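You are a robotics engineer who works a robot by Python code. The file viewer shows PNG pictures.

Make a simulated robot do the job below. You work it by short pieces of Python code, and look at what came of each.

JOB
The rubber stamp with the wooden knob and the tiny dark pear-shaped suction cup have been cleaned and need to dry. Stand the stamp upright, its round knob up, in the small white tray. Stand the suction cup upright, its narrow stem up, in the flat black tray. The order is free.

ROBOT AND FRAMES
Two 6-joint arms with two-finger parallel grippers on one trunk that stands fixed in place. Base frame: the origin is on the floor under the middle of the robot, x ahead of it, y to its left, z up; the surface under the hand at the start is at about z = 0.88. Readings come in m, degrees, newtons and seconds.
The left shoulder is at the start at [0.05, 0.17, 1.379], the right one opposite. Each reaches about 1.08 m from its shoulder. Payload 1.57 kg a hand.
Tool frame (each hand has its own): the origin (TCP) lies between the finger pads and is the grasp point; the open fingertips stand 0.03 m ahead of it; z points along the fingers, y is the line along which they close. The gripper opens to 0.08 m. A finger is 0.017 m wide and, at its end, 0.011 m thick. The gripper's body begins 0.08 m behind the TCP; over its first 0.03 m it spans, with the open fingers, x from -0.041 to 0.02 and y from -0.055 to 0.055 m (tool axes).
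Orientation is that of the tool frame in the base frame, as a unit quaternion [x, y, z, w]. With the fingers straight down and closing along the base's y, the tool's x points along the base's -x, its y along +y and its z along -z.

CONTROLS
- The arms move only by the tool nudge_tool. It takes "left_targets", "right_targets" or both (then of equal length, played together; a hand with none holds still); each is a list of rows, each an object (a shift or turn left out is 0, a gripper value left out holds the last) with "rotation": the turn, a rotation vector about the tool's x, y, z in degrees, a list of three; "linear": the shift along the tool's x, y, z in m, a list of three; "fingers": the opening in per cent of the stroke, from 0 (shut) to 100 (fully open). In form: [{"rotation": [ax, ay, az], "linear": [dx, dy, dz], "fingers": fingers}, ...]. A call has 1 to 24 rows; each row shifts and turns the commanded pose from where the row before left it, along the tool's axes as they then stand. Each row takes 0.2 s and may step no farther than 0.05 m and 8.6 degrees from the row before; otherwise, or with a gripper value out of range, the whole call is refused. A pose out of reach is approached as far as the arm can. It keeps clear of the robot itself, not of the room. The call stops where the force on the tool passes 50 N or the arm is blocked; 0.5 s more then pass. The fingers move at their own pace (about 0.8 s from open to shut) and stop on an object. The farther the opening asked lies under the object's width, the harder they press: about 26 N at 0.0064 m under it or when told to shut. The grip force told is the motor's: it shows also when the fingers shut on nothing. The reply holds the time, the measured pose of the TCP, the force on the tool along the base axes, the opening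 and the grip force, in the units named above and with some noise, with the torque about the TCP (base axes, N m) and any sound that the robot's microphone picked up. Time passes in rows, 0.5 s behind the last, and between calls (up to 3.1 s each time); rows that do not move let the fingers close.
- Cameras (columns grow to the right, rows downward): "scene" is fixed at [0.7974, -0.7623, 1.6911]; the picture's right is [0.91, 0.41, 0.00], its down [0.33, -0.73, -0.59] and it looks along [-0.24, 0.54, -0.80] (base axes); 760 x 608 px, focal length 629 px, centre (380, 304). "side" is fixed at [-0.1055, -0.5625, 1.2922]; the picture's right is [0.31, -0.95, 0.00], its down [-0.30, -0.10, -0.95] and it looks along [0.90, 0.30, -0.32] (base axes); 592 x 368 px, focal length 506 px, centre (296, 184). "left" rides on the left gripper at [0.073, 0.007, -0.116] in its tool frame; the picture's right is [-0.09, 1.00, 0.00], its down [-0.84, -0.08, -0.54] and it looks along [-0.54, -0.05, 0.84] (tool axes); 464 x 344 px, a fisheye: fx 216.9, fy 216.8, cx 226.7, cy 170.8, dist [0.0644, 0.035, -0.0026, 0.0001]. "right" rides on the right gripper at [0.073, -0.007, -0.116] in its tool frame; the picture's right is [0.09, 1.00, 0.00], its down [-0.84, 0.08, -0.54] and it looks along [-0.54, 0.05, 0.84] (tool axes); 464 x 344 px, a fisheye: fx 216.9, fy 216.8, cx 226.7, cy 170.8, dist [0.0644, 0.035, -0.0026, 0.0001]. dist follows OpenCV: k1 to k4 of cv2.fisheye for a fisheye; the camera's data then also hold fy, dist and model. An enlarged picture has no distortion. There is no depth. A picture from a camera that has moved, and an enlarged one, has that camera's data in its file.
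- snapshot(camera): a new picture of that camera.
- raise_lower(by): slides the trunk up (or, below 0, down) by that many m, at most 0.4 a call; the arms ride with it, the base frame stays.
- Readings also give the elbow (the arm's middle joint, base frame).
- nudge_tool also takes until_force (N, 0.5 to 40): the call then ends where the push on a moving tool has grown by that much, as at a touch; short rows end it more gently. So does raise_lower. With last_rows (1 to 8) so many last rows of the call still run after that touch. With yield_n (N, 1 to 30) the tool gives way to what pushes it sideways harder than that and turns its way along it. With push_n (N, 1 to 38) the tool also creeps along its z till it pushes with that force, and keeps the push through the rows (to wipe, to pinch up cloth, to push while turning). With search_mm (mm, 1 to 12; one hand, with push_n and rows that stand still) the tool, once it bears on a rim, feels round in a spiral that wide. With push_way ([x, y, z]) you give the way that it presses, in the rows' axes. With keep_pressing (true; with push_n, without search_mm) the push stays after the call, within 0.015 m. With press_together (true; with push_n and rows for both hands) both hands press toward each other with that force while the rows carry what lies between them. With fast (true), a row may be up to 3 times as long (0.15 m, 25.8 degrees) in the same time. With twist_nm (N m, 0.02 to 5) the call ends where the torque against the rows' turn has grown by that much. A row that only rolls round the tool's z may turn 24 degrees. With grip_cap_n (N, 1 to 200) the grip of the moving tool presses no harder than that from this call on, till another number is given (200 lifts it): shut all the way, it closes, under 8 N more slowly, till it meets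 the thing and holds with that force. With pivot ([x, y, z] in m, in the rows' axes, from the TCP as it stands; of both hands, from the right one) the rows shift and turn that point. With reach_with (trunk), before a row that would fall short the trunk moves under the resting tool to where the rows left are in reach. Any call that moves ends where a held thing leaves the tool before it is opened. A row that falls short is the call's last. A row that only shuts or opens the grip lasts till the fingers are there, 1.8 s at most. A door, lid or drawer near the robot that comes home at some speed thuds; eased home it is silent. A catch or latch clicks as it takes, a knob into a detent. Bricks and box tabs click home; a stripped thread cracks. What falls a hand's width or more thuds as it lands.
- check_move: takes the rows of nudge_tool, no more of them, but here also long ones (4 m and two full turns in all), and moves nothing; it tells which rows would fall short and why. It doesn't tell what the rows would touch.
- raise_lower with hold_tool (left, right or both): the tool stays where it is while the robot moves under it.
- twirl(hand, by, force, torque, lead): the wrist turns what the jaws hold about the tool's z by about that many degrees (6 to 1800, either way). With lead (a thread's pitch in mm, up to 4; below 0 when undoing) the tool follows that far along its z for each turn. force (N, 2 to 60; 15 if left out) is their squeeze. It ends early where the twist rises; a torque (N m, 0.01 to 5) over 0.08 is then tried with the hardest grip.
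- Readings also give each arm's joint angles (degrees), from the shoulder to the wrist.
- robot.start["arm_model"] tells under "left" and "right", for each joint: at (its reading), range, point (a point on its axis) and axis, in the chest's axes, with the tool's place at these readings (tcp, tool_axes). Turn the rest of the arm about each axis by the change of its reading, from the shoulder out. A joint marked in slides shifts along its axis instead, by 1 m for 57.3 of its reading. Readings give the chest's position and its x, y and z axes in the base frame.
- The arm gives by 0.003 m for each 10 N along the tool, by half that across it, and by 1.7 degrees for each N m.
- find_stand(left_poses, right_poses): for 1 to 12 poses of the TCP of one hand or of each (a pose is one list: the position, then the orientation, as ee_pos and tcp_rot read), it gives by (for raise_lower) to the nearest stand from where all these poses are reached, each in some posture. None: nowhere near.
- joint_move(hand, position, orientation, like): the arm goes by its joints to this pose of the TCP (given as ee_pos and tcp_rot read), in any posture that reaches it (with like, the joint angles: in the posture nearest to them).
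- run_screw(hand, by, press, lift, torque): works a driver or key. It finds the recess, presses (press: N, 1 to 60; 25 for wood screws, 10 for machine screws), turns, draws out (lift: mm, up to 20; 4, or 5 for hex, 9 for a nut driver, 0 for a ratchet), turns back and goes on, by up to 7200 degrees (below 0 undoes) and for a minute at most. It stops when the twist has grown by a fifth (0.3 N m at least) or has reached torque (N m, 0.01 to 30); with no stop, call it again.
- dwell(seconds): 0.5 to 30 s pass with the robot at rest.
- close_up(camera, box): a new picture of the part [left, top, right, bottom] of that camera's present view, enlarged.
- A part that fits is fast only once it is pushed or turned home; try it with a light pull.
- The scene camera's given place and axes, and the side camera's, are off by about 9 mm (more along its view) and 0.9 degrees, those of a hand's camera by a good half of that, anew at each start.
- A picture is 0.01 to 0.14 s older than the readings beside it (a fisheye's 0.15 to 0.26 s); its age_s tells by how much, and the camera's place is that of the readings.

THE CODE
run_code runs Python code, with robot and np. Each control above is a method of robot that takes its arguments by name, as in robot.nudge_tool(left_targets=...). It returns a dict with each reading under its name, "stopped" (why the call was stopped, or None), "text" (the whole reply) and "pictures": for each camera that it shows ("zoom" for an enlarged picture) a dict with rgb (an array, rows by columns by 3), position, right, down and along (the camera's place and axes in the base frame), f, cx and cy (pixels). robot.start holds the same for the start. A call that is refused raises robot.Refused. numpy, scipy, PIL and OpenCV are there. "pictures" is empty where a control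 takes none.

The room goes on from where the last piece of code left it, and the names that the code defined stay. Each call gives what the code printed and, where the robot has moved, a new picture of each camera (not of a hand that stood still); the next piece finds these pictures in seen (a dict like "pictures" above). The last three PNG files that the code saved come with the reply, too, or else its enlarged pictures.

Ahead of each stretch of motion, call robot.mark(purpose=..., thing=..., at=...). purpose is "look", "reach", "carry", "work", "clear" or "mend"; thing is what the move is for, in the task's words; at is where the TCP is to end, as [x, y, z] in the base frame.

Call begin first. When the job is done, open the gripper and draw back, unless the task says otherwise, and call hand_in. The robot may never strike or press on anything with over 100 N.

Request:
begin()

```text
The code runs in /workdir/runs/start0.
t: 0.0
left_ee_pos: [0.7947, 0.1699, 1.1576]
left_tcp_rot: [0.0, 1.0, 0.0, -0.002]
left_contact_force: [0.5, -0.2, 0.2]
left_ft_torque: [-0.02, -0.01, 0.01]
left_gripper_width: 0.08
left_finger_force: 0.1
left_joint angles: [0.0, 0.0, 8.6, 11.0, 0.0, -90.0, 0.0]
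left_elbow: [0.6927, 0.1707, 1.3787]
right_ee_pos: [0.5109, -0.4679, 1.1572]
right_tcp_rot: [-0.001, 1.0, 0.0, -0.002]
right_contact_force: [0.4, -0.6, 0.0]
right_ft_torque: [-0.01, 0.01, 0.01]
right_gripper_width: 0.08
right_finger_force: 0.0
right_joint angles: [33.0, 0.0, 4.2, 4.2, 0.0, -90.0, -33.0]
right_elbow: [0.4247, -0.4132, 1.378]
trunk travel left (down, up): [-0.884, 0.086]
chest position: [0.0015, -0.0012, 1.3777]
chest axes: [[1.0, 0.0, -0.0014], [0.0, 1.0, 0.0004], [0.0014, -0.0004, 1.0]]
at 0 s; pictures: scene, right, left, side
```

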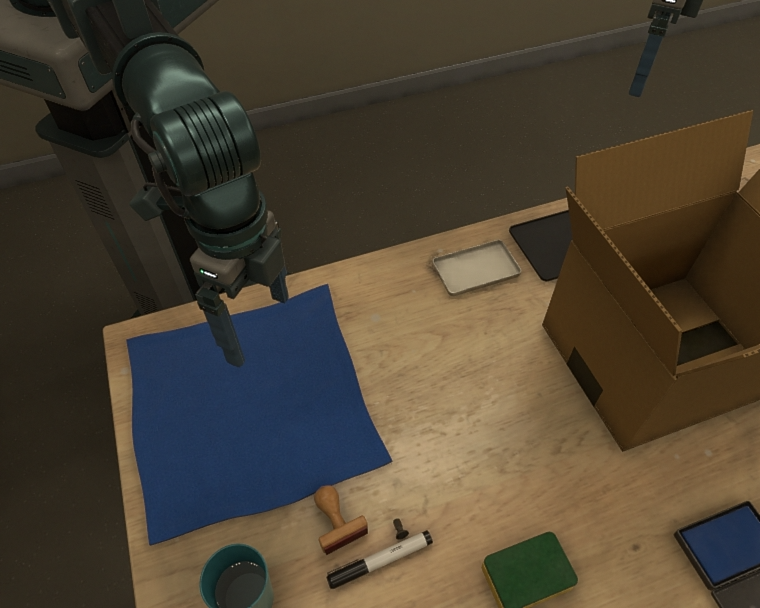

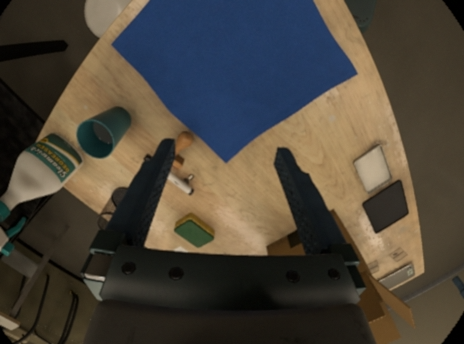

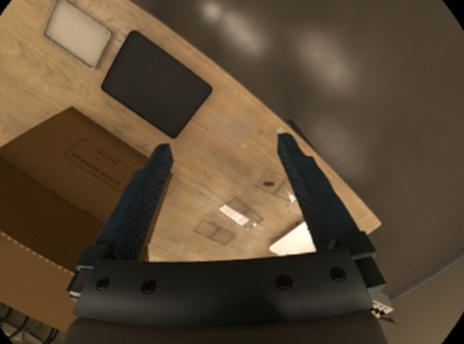

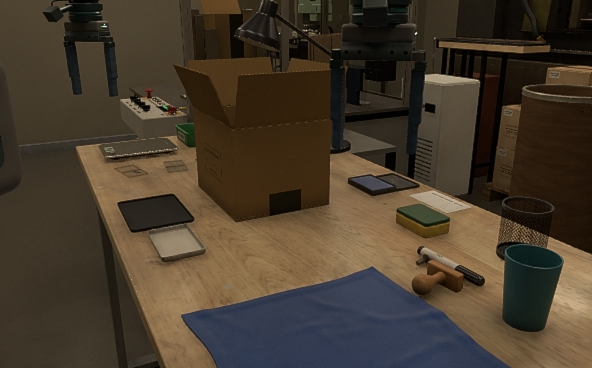

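```python
print(robot.start.keys())
print(robot.start['arm_model'])
for k,p in robot.start['pictures'].items():
    print(k,{a:b for a,b in p.items() if a!='rgb'})
z1=robot.close_up(camera='scene',box=[300,470,440,590])
z2=robot.close_up(camera='side',box=[395,230,495,305])
z3=robot.close_up(camera='right',box=[140,120,220,200])
for z in (z1,z2,z3):
    p=z['pictures']['zoom'];print({a:b for a,b in p.items() if a!='rgb'},p['rgb'].shape)
```

```text
dict_keys(['stopped', 'text', 't', 'left_ee_pos', 'left_tcp_rot', 'left_contact_force', 'left_ft_torque', 'left_gripper_width', 'left_finger_force', 'left_joint angles', 'left_elbow', 'right_ee_pos', 'right_tcp_rot', 'right_contact_force', 'right_ft_torque', 'right_gripper_width', 'right_finger_force', 'right_joint angles', 'right_elbow', 'trunk travel left (down, up)', 'chest position', 'chest axes', 'pictures', 'arm_model'])
{'left': {'at': [0.0, 0.0, 8.58, 11.02, 0.0, -89.98, 0.0], 'range': [[-107.0, 107.0], [0.0, 0.0], [0.0, 14.0], [0.0, 14.0], [-164.0, 164.0], [-115.0, 115.0], [-172.0, 172.0]], 'point': [[0.0483, 0.1706, -0.1093], [0.0481, 0.1706, 0.0007], [0.4779, 0.1706, 0.0013], [0.6901, 0.1706, 0.0016], [0.6901, 0.1706, 0.0016], [0.7901, 0.1706, 0.0017], [0.7903, 0.1706, -0.0633]], 'axis': [[-0.0014, 0.0004, 1.0], [0.0, 0.0, 0.0], [1.0, 0.0, 0.0014], [1.0, 0.0, 0.0014], [-1.0, 0.0, -0.0014], [0.0, -1.0, 0.0004], [-0.0017, 0.0004, 1.0]], 'slides': [False, False, True, True, False, False, False], 'tcp': [0.7905, 0.1705, -0.2183], 'tool_axes': [[-1.0, 0.0, -0.0017], [0.0, 1.0, -0.0004], [0.0017, -0.0004, -1.0]]}, 'right': {'at': [33.02, 0.01, 4.21, 4.21, 0.01, -89.99, -33.02], 'range': [[-107.0, 107.0], [0.0, 0.0], [0.0, 14.0], [0.0, 14.0], [-164.0, 164.0], [-115.0, 115.0], [-172.0, 172.0]], 'point': [[0.0483, -0.1694,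 -0.1091], [0.0481, -0.1694, 0.0009], [0.3445, -0.362, 0.0014], [0.4229, -0.4129, 0.0015], [0.4229, -0.4129, 0.0015], [0.5068, -0.4674, 0.0016], [0.5069, -0.4675, -0.0634]], 'axis': [[0.0014, -0.0004, -1.0], [0.0, 0.0, 0.0], [0.8385, -0.5449, 0.0014], [0.8385, -0.5449, 0.0014], [0.8385, -0.5449, 0.0014], [-0.5449, -0.8385, -0.0005], [0.0017, -0.0005, -1.0]], 'slides': [False, False, True, True, False, False, False], 'tcp': [0.5071, -0.4675, -0.2184], 'tool_axes': [[-1.0, 0.0, -0.0017], [0.0, 1.0, -0.0005], [0.0017, -0.0005, -1.0]]}}
scene {'position': array([ 0.7974, -0.7623,  1.6911]), 'right': array([0.9113, 0.4117, 0.    ]), 'down': array([ 0.3311, -0.7328, -0.5945]), 'along': array([-0.2448,  0.5418, -0.8041]), 'f': 629.3, 'cx': 380.0, 'cy': 304.0, 'age_s': 0.038}
right {'position': array([ 0.4374, -0.476 ,  1.2736]), 'right': array([-0.0926,  0.9957,  0.0018]), 'down': array([0.8381, 0.077 , 0.54  ]), 'along': array([ 0.5376,  0.0516, -0.8416]), 'f': 216.9, 'cx': 226.7, 'cy': 170.8, 'fy': 216.8, 'dist': array([ 0.0644,  0.035 , -0.0026,  0.0001]), 'model': 'fisheye', 'age_s': 0.226}
left {'position': array([0.7204, 0.1756, 1.2743]), 'right': array([0.0909, 0.9959, 0.0027]), 'down': array([ 0.8374, -0.0779,  0.541 ]), 'along': array([ 0.539 , -0.0469, -0.841 ]), 'f': 216.9, 'cx': 226.7, 'cy': 170.8, 'fy': 216.8, 'dist': array([ 0.0644,  0.035 , -0.0026,  0.0001]), 'model': 'fisheye', 'age_s': 0.245}
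side {'position': array([-0.1055, -0.5625,  1.2922]), 'right': array([ 0.312 , -0.9501,  0.    ]), 'down': array([-0.3011, -0.0989, -0.9485]), 'along': array([ 0.9011,  0.2959, -0.3169]), 'f': 505.5, 'cx': 296.0, 'cy': 184.0, 'age_s': 0.057}
{'position': array([ 0.7974, -0.7623,  1.6911]), 'right': array([0.9113, 0.4117, 0.    ]), 'down': array([ 0.3311, -0.7328, -0.5945]), 'along': array([-0.2448,  0.5418, -0.8041]), 'f': 3188.3, 'cx': 430.7, 'cy': -841.1, 'age_s': 0.038} (608, 760, 3)
{'position': array([-0.1055, -0.5625,  1.2922]), 'right': array([ 0.312 , -0.9501,  0.    ]), 'down': array([-0.3011, -0.0989, -0.9485]), 'along': array([ 0.9011,  0.2959, -0.3169]), 'f': 2480.5, 'cx': -435.1, 'cy': -225.7, 'age_s': 0.057} (368, 592, 3)
{'position': array([ 0.4374, -0.476 ,  1.2736]), 'right': array([-0.0926,  0.9957,  0.0018]), 'down': array([0.8381, 0.077 , 0.54  ]), 'along': array([ 0.5376,  0.0516, -0.8416]), 'f': 1181.3, 'cx': 500.6, 'cy': 295.1, 'age_s': 0.226} (464, 464, 3)
at 0 s; pictures: 002_zoom.png, 003_zoom.png, 004_zoom.png
```

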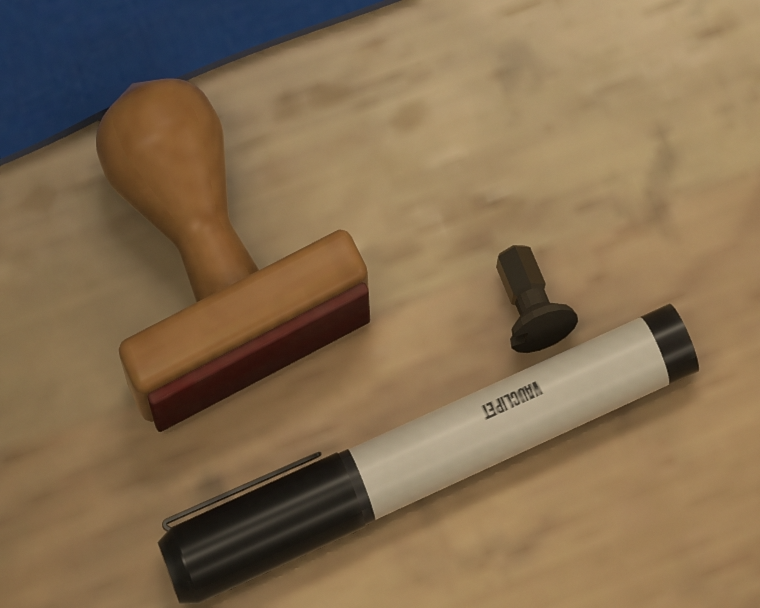

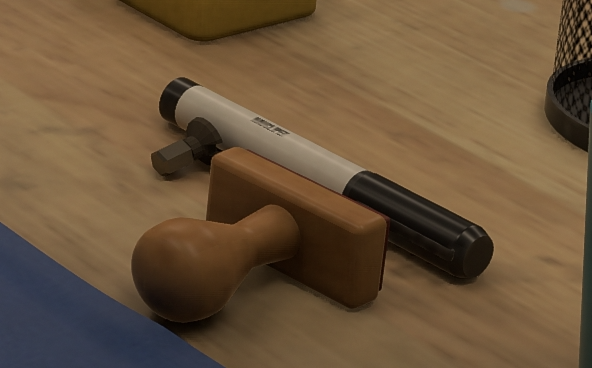

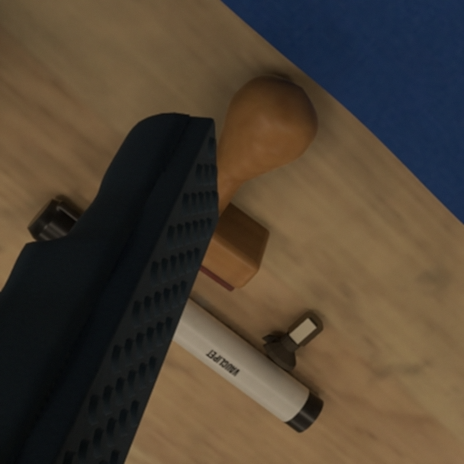

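```python
import cv2
from PIL import Image
from scipy.spatial.transform import Rotation as R
P0=robot.start['pictures']
def ray(p,u,v):
    if p.get('model')=='fisheye':
        K=np.array([[p['f'],0,p['cx']],[0,p['fy'],p['cy']],[0,0,1]])
        x,y=cv2.fisheye.undistortPoints(np.array([[[u,v]]],float),K,np.array(p['dist']))[0,0]
    else:
        x,y=(u-p['cx'])/p['f'],(v-p['cy'])/p['f']
    d=p['along']+x*p['right']+y*p['down']
    return np.array(p['position']),d/np.linalg.norm(d)
def onz(p,u,v,z=0.88):
    o,d=ray(p,u,v);return o+d*(z-o[2])/d[2]
def tri(*obs):
    A=np.zeros((3,3));b=np.zeros(3);rs=[]
    for p,u,v in obs:
        o,d=ray(p,u,v);M=np.eye(3)-np.outer(d,d);A+=M;b+=M@o;rs.append((o,M))
    x=np.linalg.solve(A,b)
    return x,[round(float(np.linalg.norm(M@(x-o))),4) for o,M in rs]
def proj(p,X):
    X=np.atleast_2d(X)-p['position']
    c=np.stack([X@p['right'],X@p['down'],X@p['along']],1)
    if p.get('model')=='fisheye':
        r=np.hypot(c[:,0],c[:,1]);th=np.arctan2(r,c[:,2]);k=p['dist']
        td=th*(1+k[0]*th**2+k[1]*th**4+k[2]*th**6+k[3]*th**8)
        return np.stack([p['cx']+p['f']*td*c[:,0]/r,p['cy']+p['fy']*td*c[:,1]/r],1)
    return np.stack([p['cx']+p['f']*c[:,0]/c[:,2],p['cy']+p['f']*c[:,1]/c[:,2]],1)
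np.set_printoptions(precision=4,suppress=True)
Z1,Z2,Z3=[z['pictures']['zoom'] for z in (z1,z2,z3)]
sc,sd,rc,lc=P0['scene'],P0['side'],P0['right'],P0['left']
print('knob',tri((Z1,160,140),(Z2,184,269),(Z3,272,122)))
print('stem end',tri((Z1,513,255),(Z2,159,164),(Z3,315,320)))
print('cloth corner',tri((sc,391,461),(sd,373,267),(rc,227,162)))
print('cloth corner2',tri((sc,328,284),(sd,181,316),(rc,357,73)))
print('white tray',tri((sc,477,267),(sd,177,242),(rc,372,168),(lc,78,33)))
print('black tray',tri((sd,155,212),(rc,386,206),(lc,155,82)))
for n,uv in dict(tablecorner=(103,327),tedge=(560,199),tedge2=(140,606),box1=(543,324),box2=(624,450),cup=(237,600),sponge=(530,575)).items(): print(n,onz(sc,*uv))
for n,uv in dict(tablecorner=(76,147),tedge=(165,366),box1=(236,221),box2=(329,204),box0=(198,186),cup=(524,322),pen=(520,255),sponge=(423,228),laptop=(140,152)).items(): print(n,onz(sd,*uv))
print('flap',tri((sc,577,156),(sd,174,65)),tri((sc,567,187),(sd,239,74)),tri((sc,573,240),(sd,233,127)))
a=robot.close_up(camera='scene',box=[420,190,590,320])
b=robot.close_up(camera='side',box=[100,180,230,270])
c=robot.close_up(camera='side',box=[150,30,370,230])
ZT1,ZT2,ZB=[z['pictures']['zoom'] for z in (a,b,c)]
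```

```text
knob (array([ 0.6177, -0.5352,  0.8934]), [0.0016, 0.0034, 0.0041])
stem end (array([ 0.7093, -0.5207,  0.8818]), [0.0019, 0.0048, 0.0049])
cloth corner (array([ 0.6706, -0.4499,  0.8812]), [0.0026, 0.0049, 0.005])
cloth corner2 (array([ 0.4501, -0.2097,  0.8704]), [0.003, 0.0079, 0.0101])
white tray (array([ 0.6572, -0.0833,  0.879 ]), [0.0108, 0.0098, 0.0135, 0.0064])
black tray (array([0.7727, 0.0395, 0.877 ]), [0.0126, 0.0132, 0.0022])
tablecorner [ 0.1749 -0.4345  0.88  ]
tedge [0.7521 0.1373 0.88  ]
tedge2 [ 0.4747 -0.7376  0.88  ]
box1 [ 0.7991 -0.1462  0.88  ]
box2 [ 0.957  -0.3047  0.88  ]
cup [ 0.5758 -0.6848  0.88  ]
sponge [ 0.8854 -0.5141  0.88  ]
tablecorner [1.2059 0.6311 0.88  ]
tedge [ 0.3402 -0.2454  0.88  ]
box1 [ 0.7929 -0.1342  0.88  ]
box2 [ 0.9523 -0.2951  0.88  ]
box0 [0.9736 0.0542 0.88  ]
cup [ 0.5814 -0.6768  0.88  ]
pen [ 0.8076 -0.6898  0.88  ]
sponge [ 0.8782 -0.5124  0.88  ]
laptop [1.2166 0.3929 0.88  ]
flap (array([ 0.7578, -0.0595,  1.1778]), [0.0331, 0.0331]) (array([ 0.7699, -0.1679,  1.1839]), [0.0061, 0.0061]) (array([ 0.7971, -0.1392,  1.0764]), [0.0067, 0.0067])
at 0 s; pictures: 005_zoom.png, 006_zoom.png, 007_zoom.png
```

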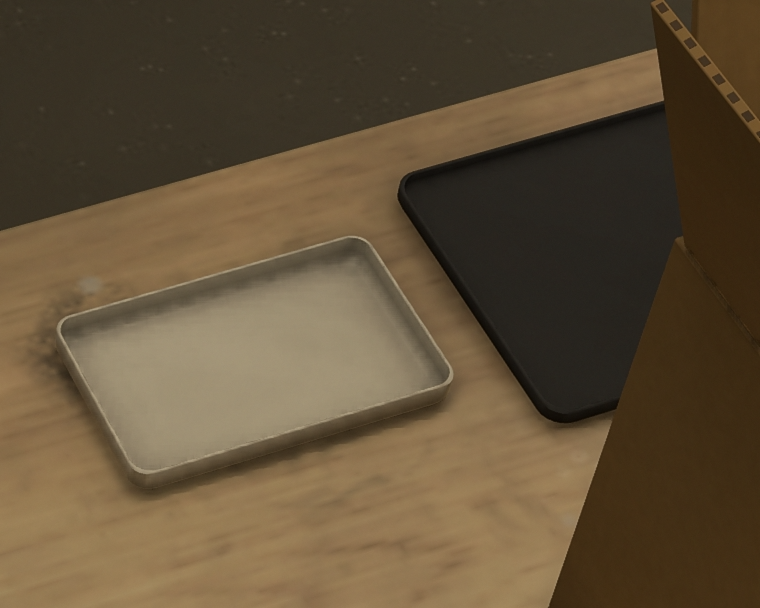

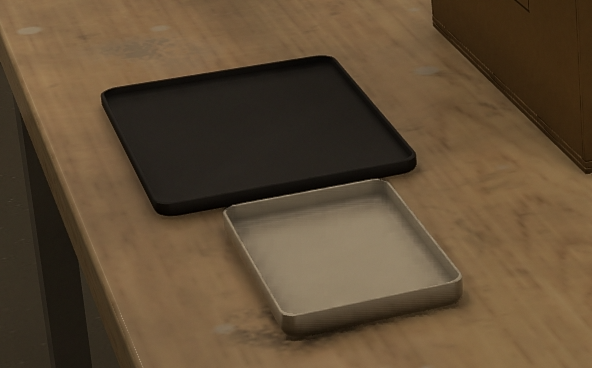

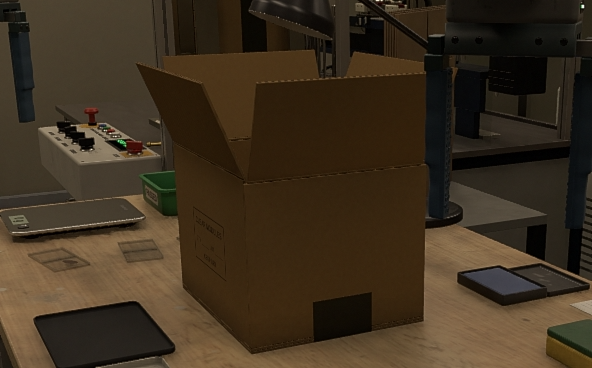

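```python
a=robot.close_up(camera='scene',box=[150,210,330,380])
b=robot.close_up(camera='side',box=[30,0,160,110])
c=robot.close_up(camera='scene',box=[590,0,720,105])
G1,G2,G3=[z['pictures']['zoom'] for z in (a,b,c)]
for rows in ([{'linear':[0,0,0.02]}],[{'linear':[0,0,0.05]}],[{'linear':[0,0,0.2]}],[{'rotation':[0,-30,0]}]):
    print(robot.check_move(right_targets=rows)['text'])
print(robot.check_move(left_targets=[{'linear':[0.25,0.15,0]}])['text'])
print(robot.check_move(left_targets=[{'linear':[0.25,0.15,0.1]}],right_targets=[{'linear':[0,0,0.1]}])['text'])
```

```text
right hand would fall short: row 1 (row 1: the arm can't take that pose from this posture; short by 0.02 m and 0.0 degrees; no clear posture reaches the last pose from here; with reach_with the robot looks for a place from which the rows are in reach)
right hand would fall short: row 1 (row 1: the arm can't take that pose from this posture; short by 0.049 m and 0.0 degrees; the last pose is in reach with the trunk moved by -0.05 m; with reach_with the robot looks for a place from which the rows are in reach)
right hand would fall short: row 1 (row 1: the arm can't take that pose from this posture; short by 0.199 m and 0.0 degrees; the last pose is in reach with the trunk moved by -0.2 m; with reach_with the robot looks for a place from which the rows are in reach)
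right hand would fall short: row 1 (row 1: the arm can't take that pose from this posture; short by 0.002 m and 23.0 degrees; no clear posture reaches the last pose from here; it does with the tool turned by [0.0, 30.0, 0.0] degrees about the base axes; with reach_with the robot looks for a place from which the rows are in reach)
every row is in reach
left hand would fall short: row 1 (row 1: the arm can't take that pose from this posture; short by 0.304 m and 0.0 degrees; the last pose is in reach with the trunk moved by -0.1 m; with reach_with the robot looks for a place from which the rows are in reach)
right hand would fall short: row 1 (row 1: the arm can't take that pose from this posture; short by 0.1 m and 0.0 degrees; the last pose is in reach with the trunk moved by -0.1 m; with reach_with the robot looks for a place from which the rows are in reach)
at 0 s; pictures: scene, side, 008_zoom.png, 009_zoom.png, 010_zoom.png
```

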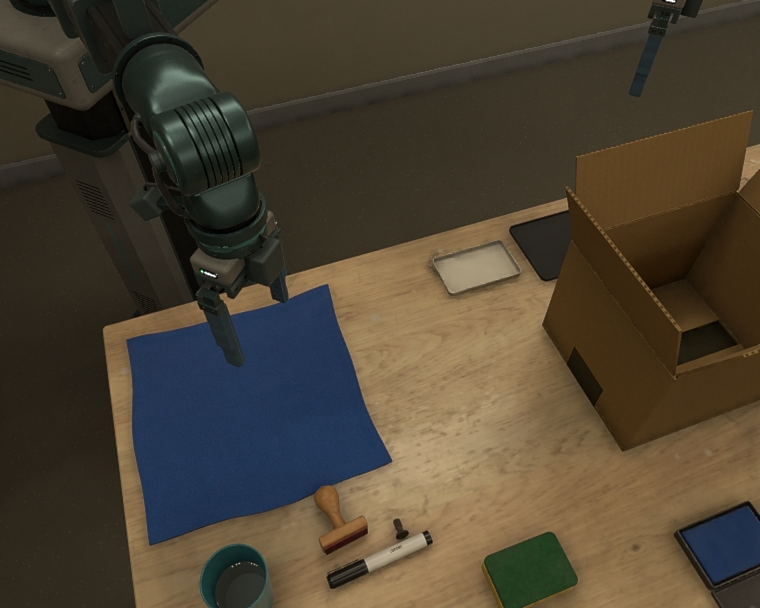

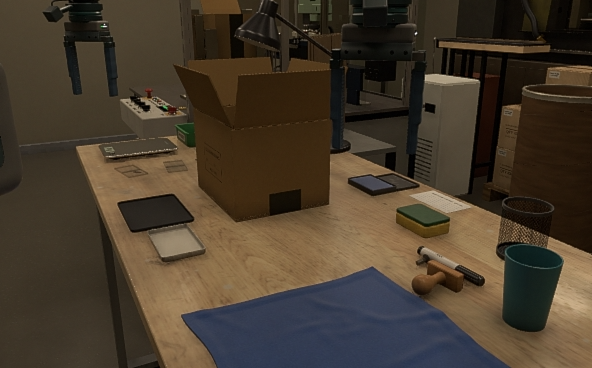

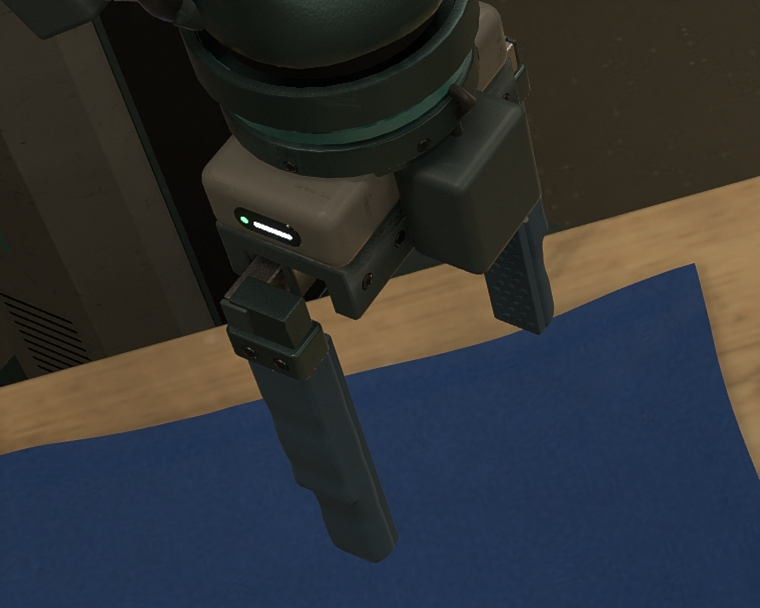

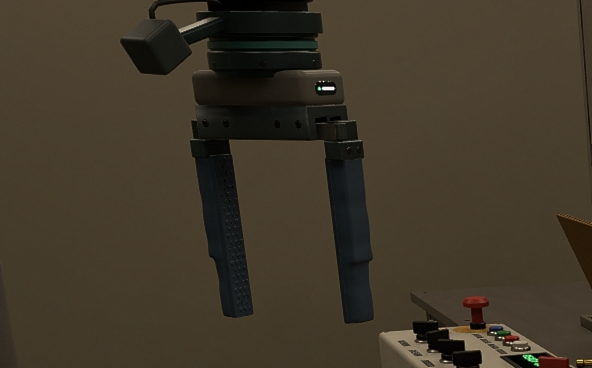

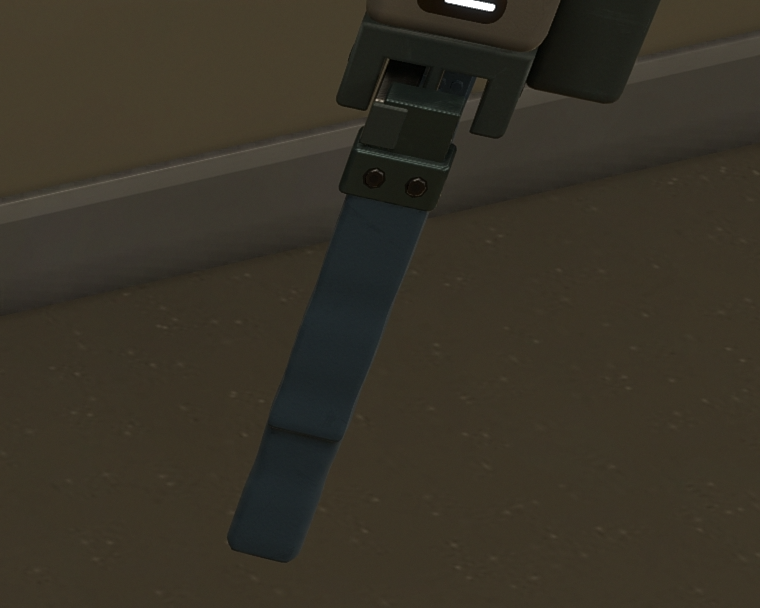

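```python
def az(v): return np.degrees(np.arctan2(v[1],v[0]))
e1,e2=onz(Z1,122,345,.905),onz(Z1,343,230,.905);print(e1,e2,az(e2-e1),np.linalg.norm(e2-e1))
e1,e2=onz(Z1,150,393,.903),onz(Z1,365,283,.903);print(e1,e2,az(e2-e1),np.linalg.norm(e2-e1))
k=onz(Z1,160,140,.894);print(k,az((e1+e2)/2-k),np.linalg.norm((e1+e2)/2-k), 'knob dia',124/Z1['f']*np.dot(k-Z1['position'],Z1['along']))
e1,e2=onz(Z2,232,147,.905),onz(Z2,386,216,.905);print(e1,e2,az(e1-e2))
print('white',[onz(ZT1,*uv,.89) for uv in [(54,320),(362,233),(457,380),(138,477)]])
print('white',[onz(ZT2,*uv,.89) for uv in [(283,320),(220,208),(388,178),(466,281)]])
print('black',[onz(ZT2,*uv,.885) for uv in [(157,208),(98,92),(331,54),(420,158)]])
print('black',[onz(ZT1,*uv,.885) for uv in [(395,178),(552,420)]])
print('black',[onz(lc,*uv,.885) for uv in [(133,29),(215,89),(175,139),(100,87)]])
L=0.22
SH={'left':np.array([0.0515,0.1695]),'right':np.array([0.0515,-0.1705])}
R0=np.array([[0,0,1],[0,1,0],[-1,0,0]],float)  # tool axes at zero pitch
def Rx(a): return R.from_euler('x',a,degrees=True).as_matrix()
def Ry(a): return R.from_euler('y',a,degrees=True).as_matrix()
def Rz(a): return R.from_euler('z',a,degrees=True).as_matrix()
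def fk(h,q,H):
    psi,r,a,b,c=q
    M=Rz(psi)@Rx(a)@Ry(-b)@R0@Rz(-c)
    W=np.array([*(SH[h]+r*np.array([np.cos(np.radians(psi)),np.sin(np.radians(psi))])),H])
    return W+L*M[:,2],M
def ik(h,p,M):
    W=np.array(p)-L*M[:,2];d=W[:2]-SH[h];psi=az(d);r=np.linalg.norm(d)
    z=Rz(-psi)@M[:,2];b=-np.degrees(np.arccos(z[0]));a=np.degrees(np.arctan2(z[1],-z[2]))
    N=(Rz(psi)@Rx(a)@Ry(-b)@R0).T@M;c=-az(N[:,0])
    return np.array([psi,r,a,b,c]),W[2]
def pose(s,h): return np.array(s[h+'_ee_pos']),R.from_quat(s[h+'_tcp_rot']).as_matrix()
def ori(azim,tilt,flip=False):
    return Rz(azim)@Ry(90-tilt)@R0@Rz(180 if flip else 0)
S=robot.start
for h in ('left','right'): print(ik(h,*pose(S,h)))
def torows(poses,fing=None):
    rows=[]
    for i in range(1,len(poses)):
        (p0,M0),(p1,M1)=poses[i-1],poses[i]
        r={'linear':(M0.T@(p1-p0)).tolist(),'rotation':R.from_matrix(M0.T@M1).as_rotvec(degrees=True).tolist()}
        if fing is not None: r['fingers']=float(fing)
        rows.append(r)
    return rows
def ease(n,k=3):
    v=np.array([min(1,(i+1)/(k+1),(n-i)/(k+1)) for i in range(n)]);return np.r_[0,np.cumsum(v)/v.sum()]
def jpath(h,s,p,M,n,k=3):
    q0,H=ik(h,*pose(s,h));q1,_=ik(h,p,M)
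    return [fk(h,q0+(q1-q0)*t,H) for t in ease(n,k)]
def mx(rows): return max(np.linalg.norm(r['linear']) for r in rows),max(np.linalg.norm(r['rotation']) for r in rows)
Mg=ori(-42,40);knob=np.array([0.618,-0.535,0.895]);pg=knob-0.02*Mg[:,2]
print(ik('right',pg,Mg))
for azim in (-45,-20,30,45):
    M=ori(azim,50,True);print(azim,ik('right',np.array([0.657,-0.083,0.945])-0.02*M[:,2],M),ik('right',np.array([0.76,0.04,0.90])-0.025*M[:,2],M))
```

```text
[ 0.6365 -0.5865  0.905 ] [ 0.6732 -0.5397  0.905 ] 51.91551601315373 0.05946203371546309
[ 0.6474 -0.5932  0.903 ] [ 0.6832 -0.5485  0.903 ] 51.23811509853521 0.05727596137231673
[ 0.6195 -0.5351  0.894 ] -37.992874640760334 0.05881401233624111 knob dia 0.03140928082203482
[ 0.6865 -0.541   0.905 ] [ 0.6523 -0.5914  0.905 ] 55.78512810839865
white [array([ 0.594 , -0.1005,  0.89  ]), array([ 0.6855, -0.0111,  0.89  ]), array([ 0.7398, -0.0665,  0.89  ]), array([ 0.6485, -0.157 ,  0.89  ])]
white [array([ 0.5769, -0.0921,  0.89  ]), array([0.6703, 0.0017, 0.89  ]), array([ 0.7282, -0.0564,  0.89  ]), array([ 0.6354, -0.1484,  0.89  ])]
black [array([0.6704, 0.0378, 0.885 ]), array([0.7971, 0.1665, 0.885 ]), array([0.8938, 0.0763, 0.885 ]), array([ 0.7671, -0.0525,  0.885 ])]
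black [array([0.6877, 0.0267, 0.885 ]), array([ 0.7766, -0.0662,  0.885 ])]
black [array([0.6719, 0.0224, 0.885 ]), array([0.7963, 0.1489, 0.885 ]), array([0.8855, 0.0584, 0.885 ]), array([ 0.7592, -0.0684,  0.885 ])]
(array([  0.0308,   0.7441,   0.0001, -90.2292,  -0.0308]), np.float64(1.3775982400070401))
(array([-32.8676,   0.548 ,  -0.1246, -90.1924,  32.9824]), np.float64(1.3771982400088))
(array([-30.0375,   0.522 ,  -9.8662, -51.0363, -15.4603]), np.float64(1.0788506663485549))
-45 (array([ 24.5803,   0.5229, -48.1599, -74.4982, 103.4579]), np.float64(1.0992690263247695)) (array([ 30.7979,   0.6703, -49.122 , -79.1672,  99.2397]), np.float64(1.0574829643732022))
-20 (array([ 19.1629,   0.4581, -36.966 , -53.5618, 128.2798]), np.float64(1.0992690263247693)) (array([ 27.3029,   0.5989, -41.2144, -58.7032, 120.6716]), np.float64(1.057482964373202))
30 (array([  -0.5681,    0.4463,   31.2193,  -48.7319, -137.4206]), np.float64(1.0992690263247695)) (array([  12.0614,    0.5583,   20.1561,  -43.2137, -153.2682]), np.float64(1.0574829643732022))
45 (array([  -5.1078,    0.4774,   42.439 ,  -60.574 , -118.2494]), np.float64(1.0992690263247695)) (array([   7.6941,    0.581 ,   35.8401,  -52.4596, -130.151 ]), np.float64(1.0574829643732022))
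at 0 s; pictures: none, as the robot has not moved
```

```python
Mg=ori(-38,40);knob=np.array([0.618,-0.535,0.896]);pg=knob-0.021*Mg[:,2]
n=12
rr=torows(jpath('right',S,pg,Mg,n),70)
pl,Ml=pose(S,'left')
lr=torows(jpath('left',S,np.array([0.52,0.37,pl[2]]),Ml,n))
print(mx(rr),mx(lr))
c=robot.check_move(left_targets=lr,right_targets=rr);print(c['text'])
if 'every row is in reach' in c['text']:
    robot.mark(purpose='reach',thing='rubber stamp',at=pg.tolist())
    S=robot.nudge_tool(left_targets=lr,right_targets=rr);print(S['text'])
```

```text
(np.float64(0.014511614713079242), np.float64(6.252079744050478)) (np.float64(0.040431240701486515), np.float64(0.0011607702528297632))
every row is in reach
t: 3.5
left_ee_pos: [0.52, 0.3698, 1.1592]
left_tcp_rot: [0.0, 1.0, 0.0, -0.002]
left_contact_force: [0.1, 0.8, -1.5]
left_ft_torque: [0.01, 0.02, 0.01]
left_gripper_width: 0.08
left_finger_force: 0.1
left_joint angles: [23.1, 0.0, 2.0, 4.3, -0.1, -90.1, -23.1]
left_elbow: [0.4259, 0.3294, 1.3788]
right_ee_pos: [0.6054, -0.528, 1.2094]
right_tcp_rot: [0.308, 0.887, -0.112, 0.325]
right_contact_force: [-0.3, -0.8, -0.1]
right_ft_torque: [0.0, 0.01, 0.02]
right_gripper_width: 0.0561
right_finger_force: 0.0
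right_joint angles: [31.3, 0.0, 3.4, 3.4, -5.7, -50.0, 9.0]
right_elbow: [0.4083, -0.3855, 1.3778]
left joints allow a turn about the tool's z of: [140.0, -190.0]
right joints allow a turn about the tool's z of: [160.0, -180.0]
trunk travel left (down, up): [-0.884, 0.086]
chest position: [0.001, -0.0008, 1.3774]
chest axes: [[1.0, 0.0, -0.001], [0.0, 1.0, 0.0001], [0.001, -0.0001, 1.0]]
at 4 s; pictures: scene, right, left, side
```

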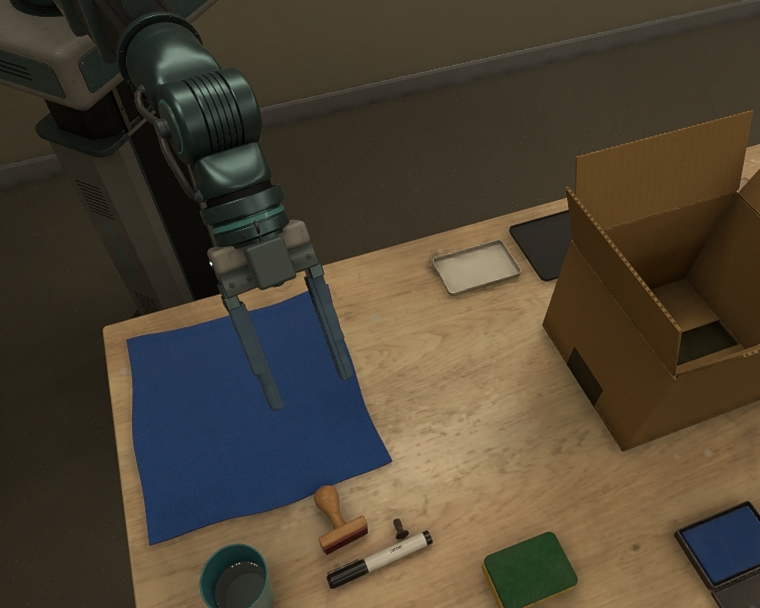

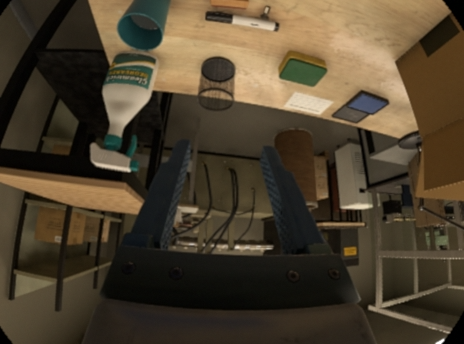

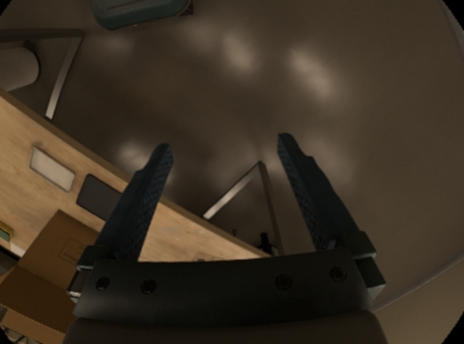

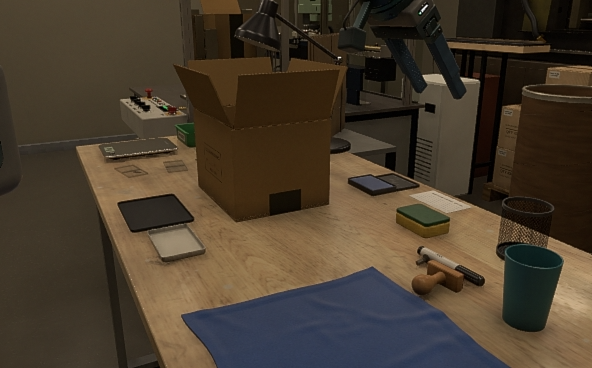

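```python
S1=S;P1=dict(seen)
def zoom(cam,X,half,pic=None):
    pic=pic or (P0[cam] if cam in('scene','side') else robot.snapshot(camera=cam)['pictures'][cam])
    u,v=proj(pic,X)[0];H,W=pic['rgb'].shape[:2]
    hx=half;hy=half*H/W
    u=min(max(u,hx),W-hx);v=min(max(v,hy),H-hy)
    return robot.close_up(camera=cam,box=[int(u-hx),int(v-hy),int(u+hx),int(v+hy)])['pictures']['zoom']
def tips(s,h='right'):
    p,M=pose(s,h);w=s[h+'_gripper_width']/2
    return np.array([p+M@np.array([x,sg*y,0.03]) for sg in(-1,1) for x,y in((-.0085,w),(.0085,w),(.0085,w+.011),(-.0085,w+.011))])
def show(pic,name,pts=None,gain=1.5,scale=1):
    im=np.clip(255*(pic['rgb']/255.)**(1/gain),0,255).astype(np.uint8).copy()
    im=cv2.resize(im,None,fx=scale,fy=scale,interpolation=cv2.INTER_CUBIC)
    if pts is not None:
        for u,v in proj(pic,pts): cv2.circle(im,(int(round(u*scale)),int(round(v*scale))),2,(255,0,0),-1)
    Image.fromarray(im).save(name+'.png')
T=tips(S)
A1=zoom('scene',T.mean(0),70);B1=zoom('side',T.mean(0),50)
show(A1,'a',T);show(B1,'b',T);print(proj(A1,T),proj(B1,T))
S=robot.raise_lower(by=-0.245);print(S['text'])
```

```text
[[233.9726 394.032 ]
 [213.7389 362.2308]
 [151.7907 389.6225]
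 [170.3714 422.3764]
 [547.9177 254.1197]
 [519.7969 226.9004]
 [577.9416 201.1904]
 [607.5083 227.5626]] [[417.7317 174.3948]
 [374.3743 228.3588]
 [414.4694 235.3091]
 [458.1934 180.6057]
 [226.6042 145.0568]
 [185.0482 195.5401]
 [150.6444 189.5764]
 [191.8605 139.7236]]
t: 6.8
left_ee_pos: [0.5195, 0.371, 0.9124]
left_tcp_rot: [0.0, 1.0, 0.0, -0.002]
left_contact_force: [0.0, -0.2, 0.4]
left_ft_torque: [0.01, -0.03, -0.02]
left_gripper_width: 0.08
left_finger_force: 0.1
left_joint angles: [23.1, 0.0, 2.0, 4.3, -0.1, -90.0, -23.1]
left_elbow: [0.4268, 0.3296, 1.1321]
right_ee_pos: [0.6045, -0.5267, 0.9661]
right_tcp_rot: [0.307, 0.888, -0.112, 0.324]
right_contact_force: [0.3, 0.4, -0.5]
right_ft_torque: [-0.01, 0.0, 0.02]
right_gripper_width: 0.0561
right_finger_force: 0.2
right_joint angles: [31.4, 0.0, 3.4, 3.4, -5.6, -50.1, 8.8]
right_elbow: [0.4093, -0.3898, 1.1348]
trunk travel left (down, up): [-0.639, 0.331]
chest position: [0.0012, -0.0012, 1.1336]
chest axes: [[1.0, 0.0, -0.001], [0.0, 1.0, 0.0001], [0.001, -0.0001, 1.0]]
at 7 s; pictures: scene, right, left, side, a.png, b.png
```

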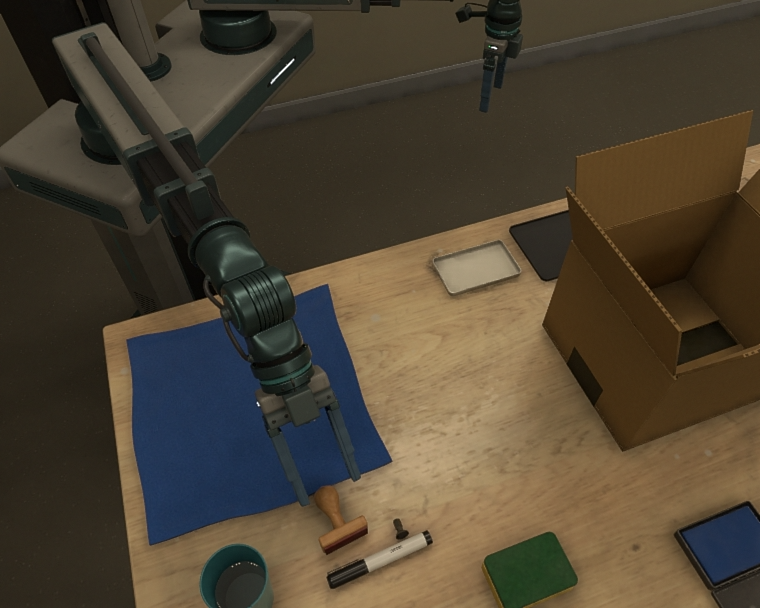

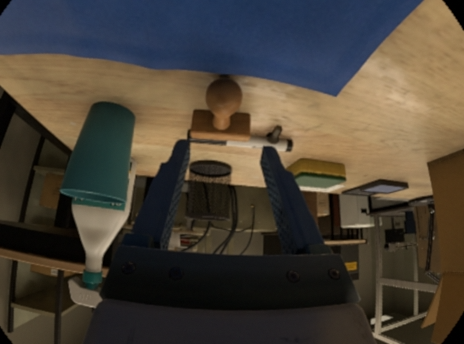

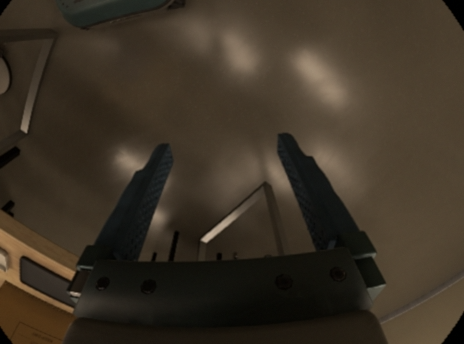

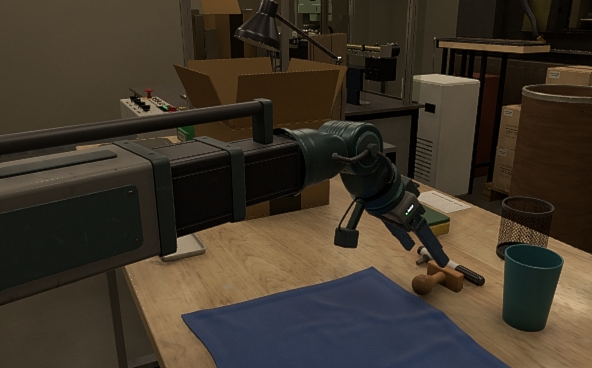

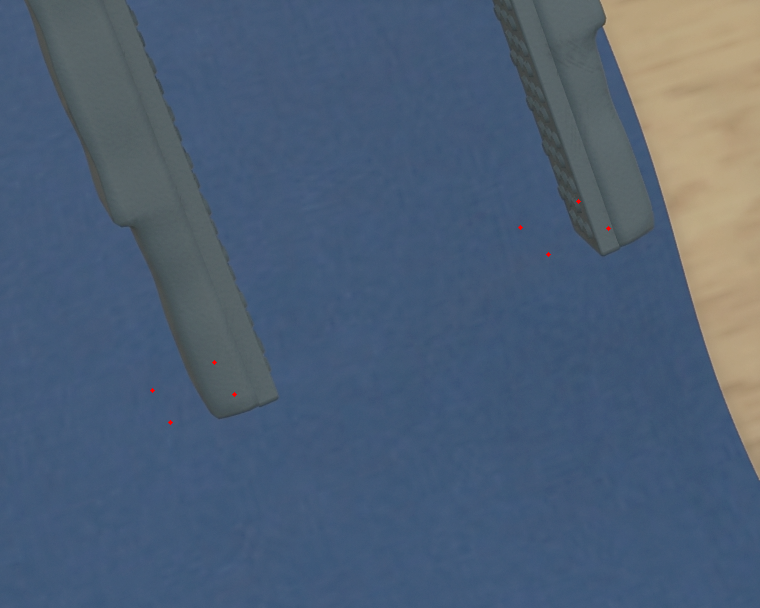

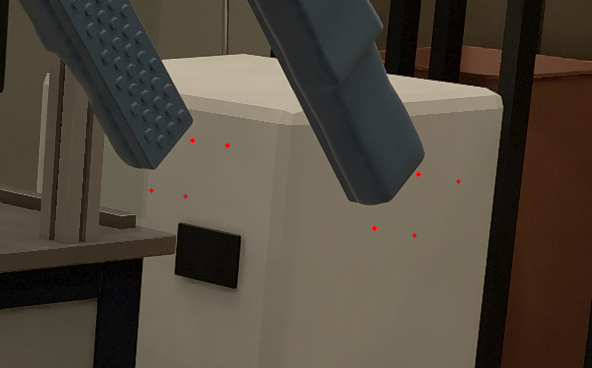

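```python
S2=S;P2=dict(seen)
T=tips(S)
A2=zoom('scene',T.mean(0)+[0.03,0,-0.03],65);B2=zoom('side',T.mean(0)+[0,0,-0.02],50);C2=robot.close_up(camera='right',box=[160,65,310,175])['pictures']['zoom']
show(A2,'a',T);show(B2,'b',T,scale=2);show(C2,'c',T,scale=2,gain=1.8);print(proj(A2,T),proj(B2,T)*2,proj(C2,T)*2)
```

```text
[[135.0446 280.374 ]
 [115.357  243.6896]
 [ 66.4871 267.7997]
 [ 85.2306 305.1375]
 [382.978  157.1213]
 [358.7119 123.6299]
 [405.3069 100.6422]
 [430.4263 133.5338]] [[819.6241 261.8122]
 [741.0134 367.2928]
 [810.5641 402.4866]
 [889.7785 295.612 ]
 [485.6709 100.9168]
 [410.0352 199.8125]
 [349.432  169.1463]
 [424.5049  71.4476]] [[202.1654 687.71  ]
 [202.3166 570.4305]
 [115.2475 562.8274]
 [119.9863 680.9202]
 [613.0226 721.6555]
 [637.1111 608.3982]
 [720.5937 615.6882]
 [692.0009 728.1808]]
at 7 s; pictures: a.png, b.png, c.png
```

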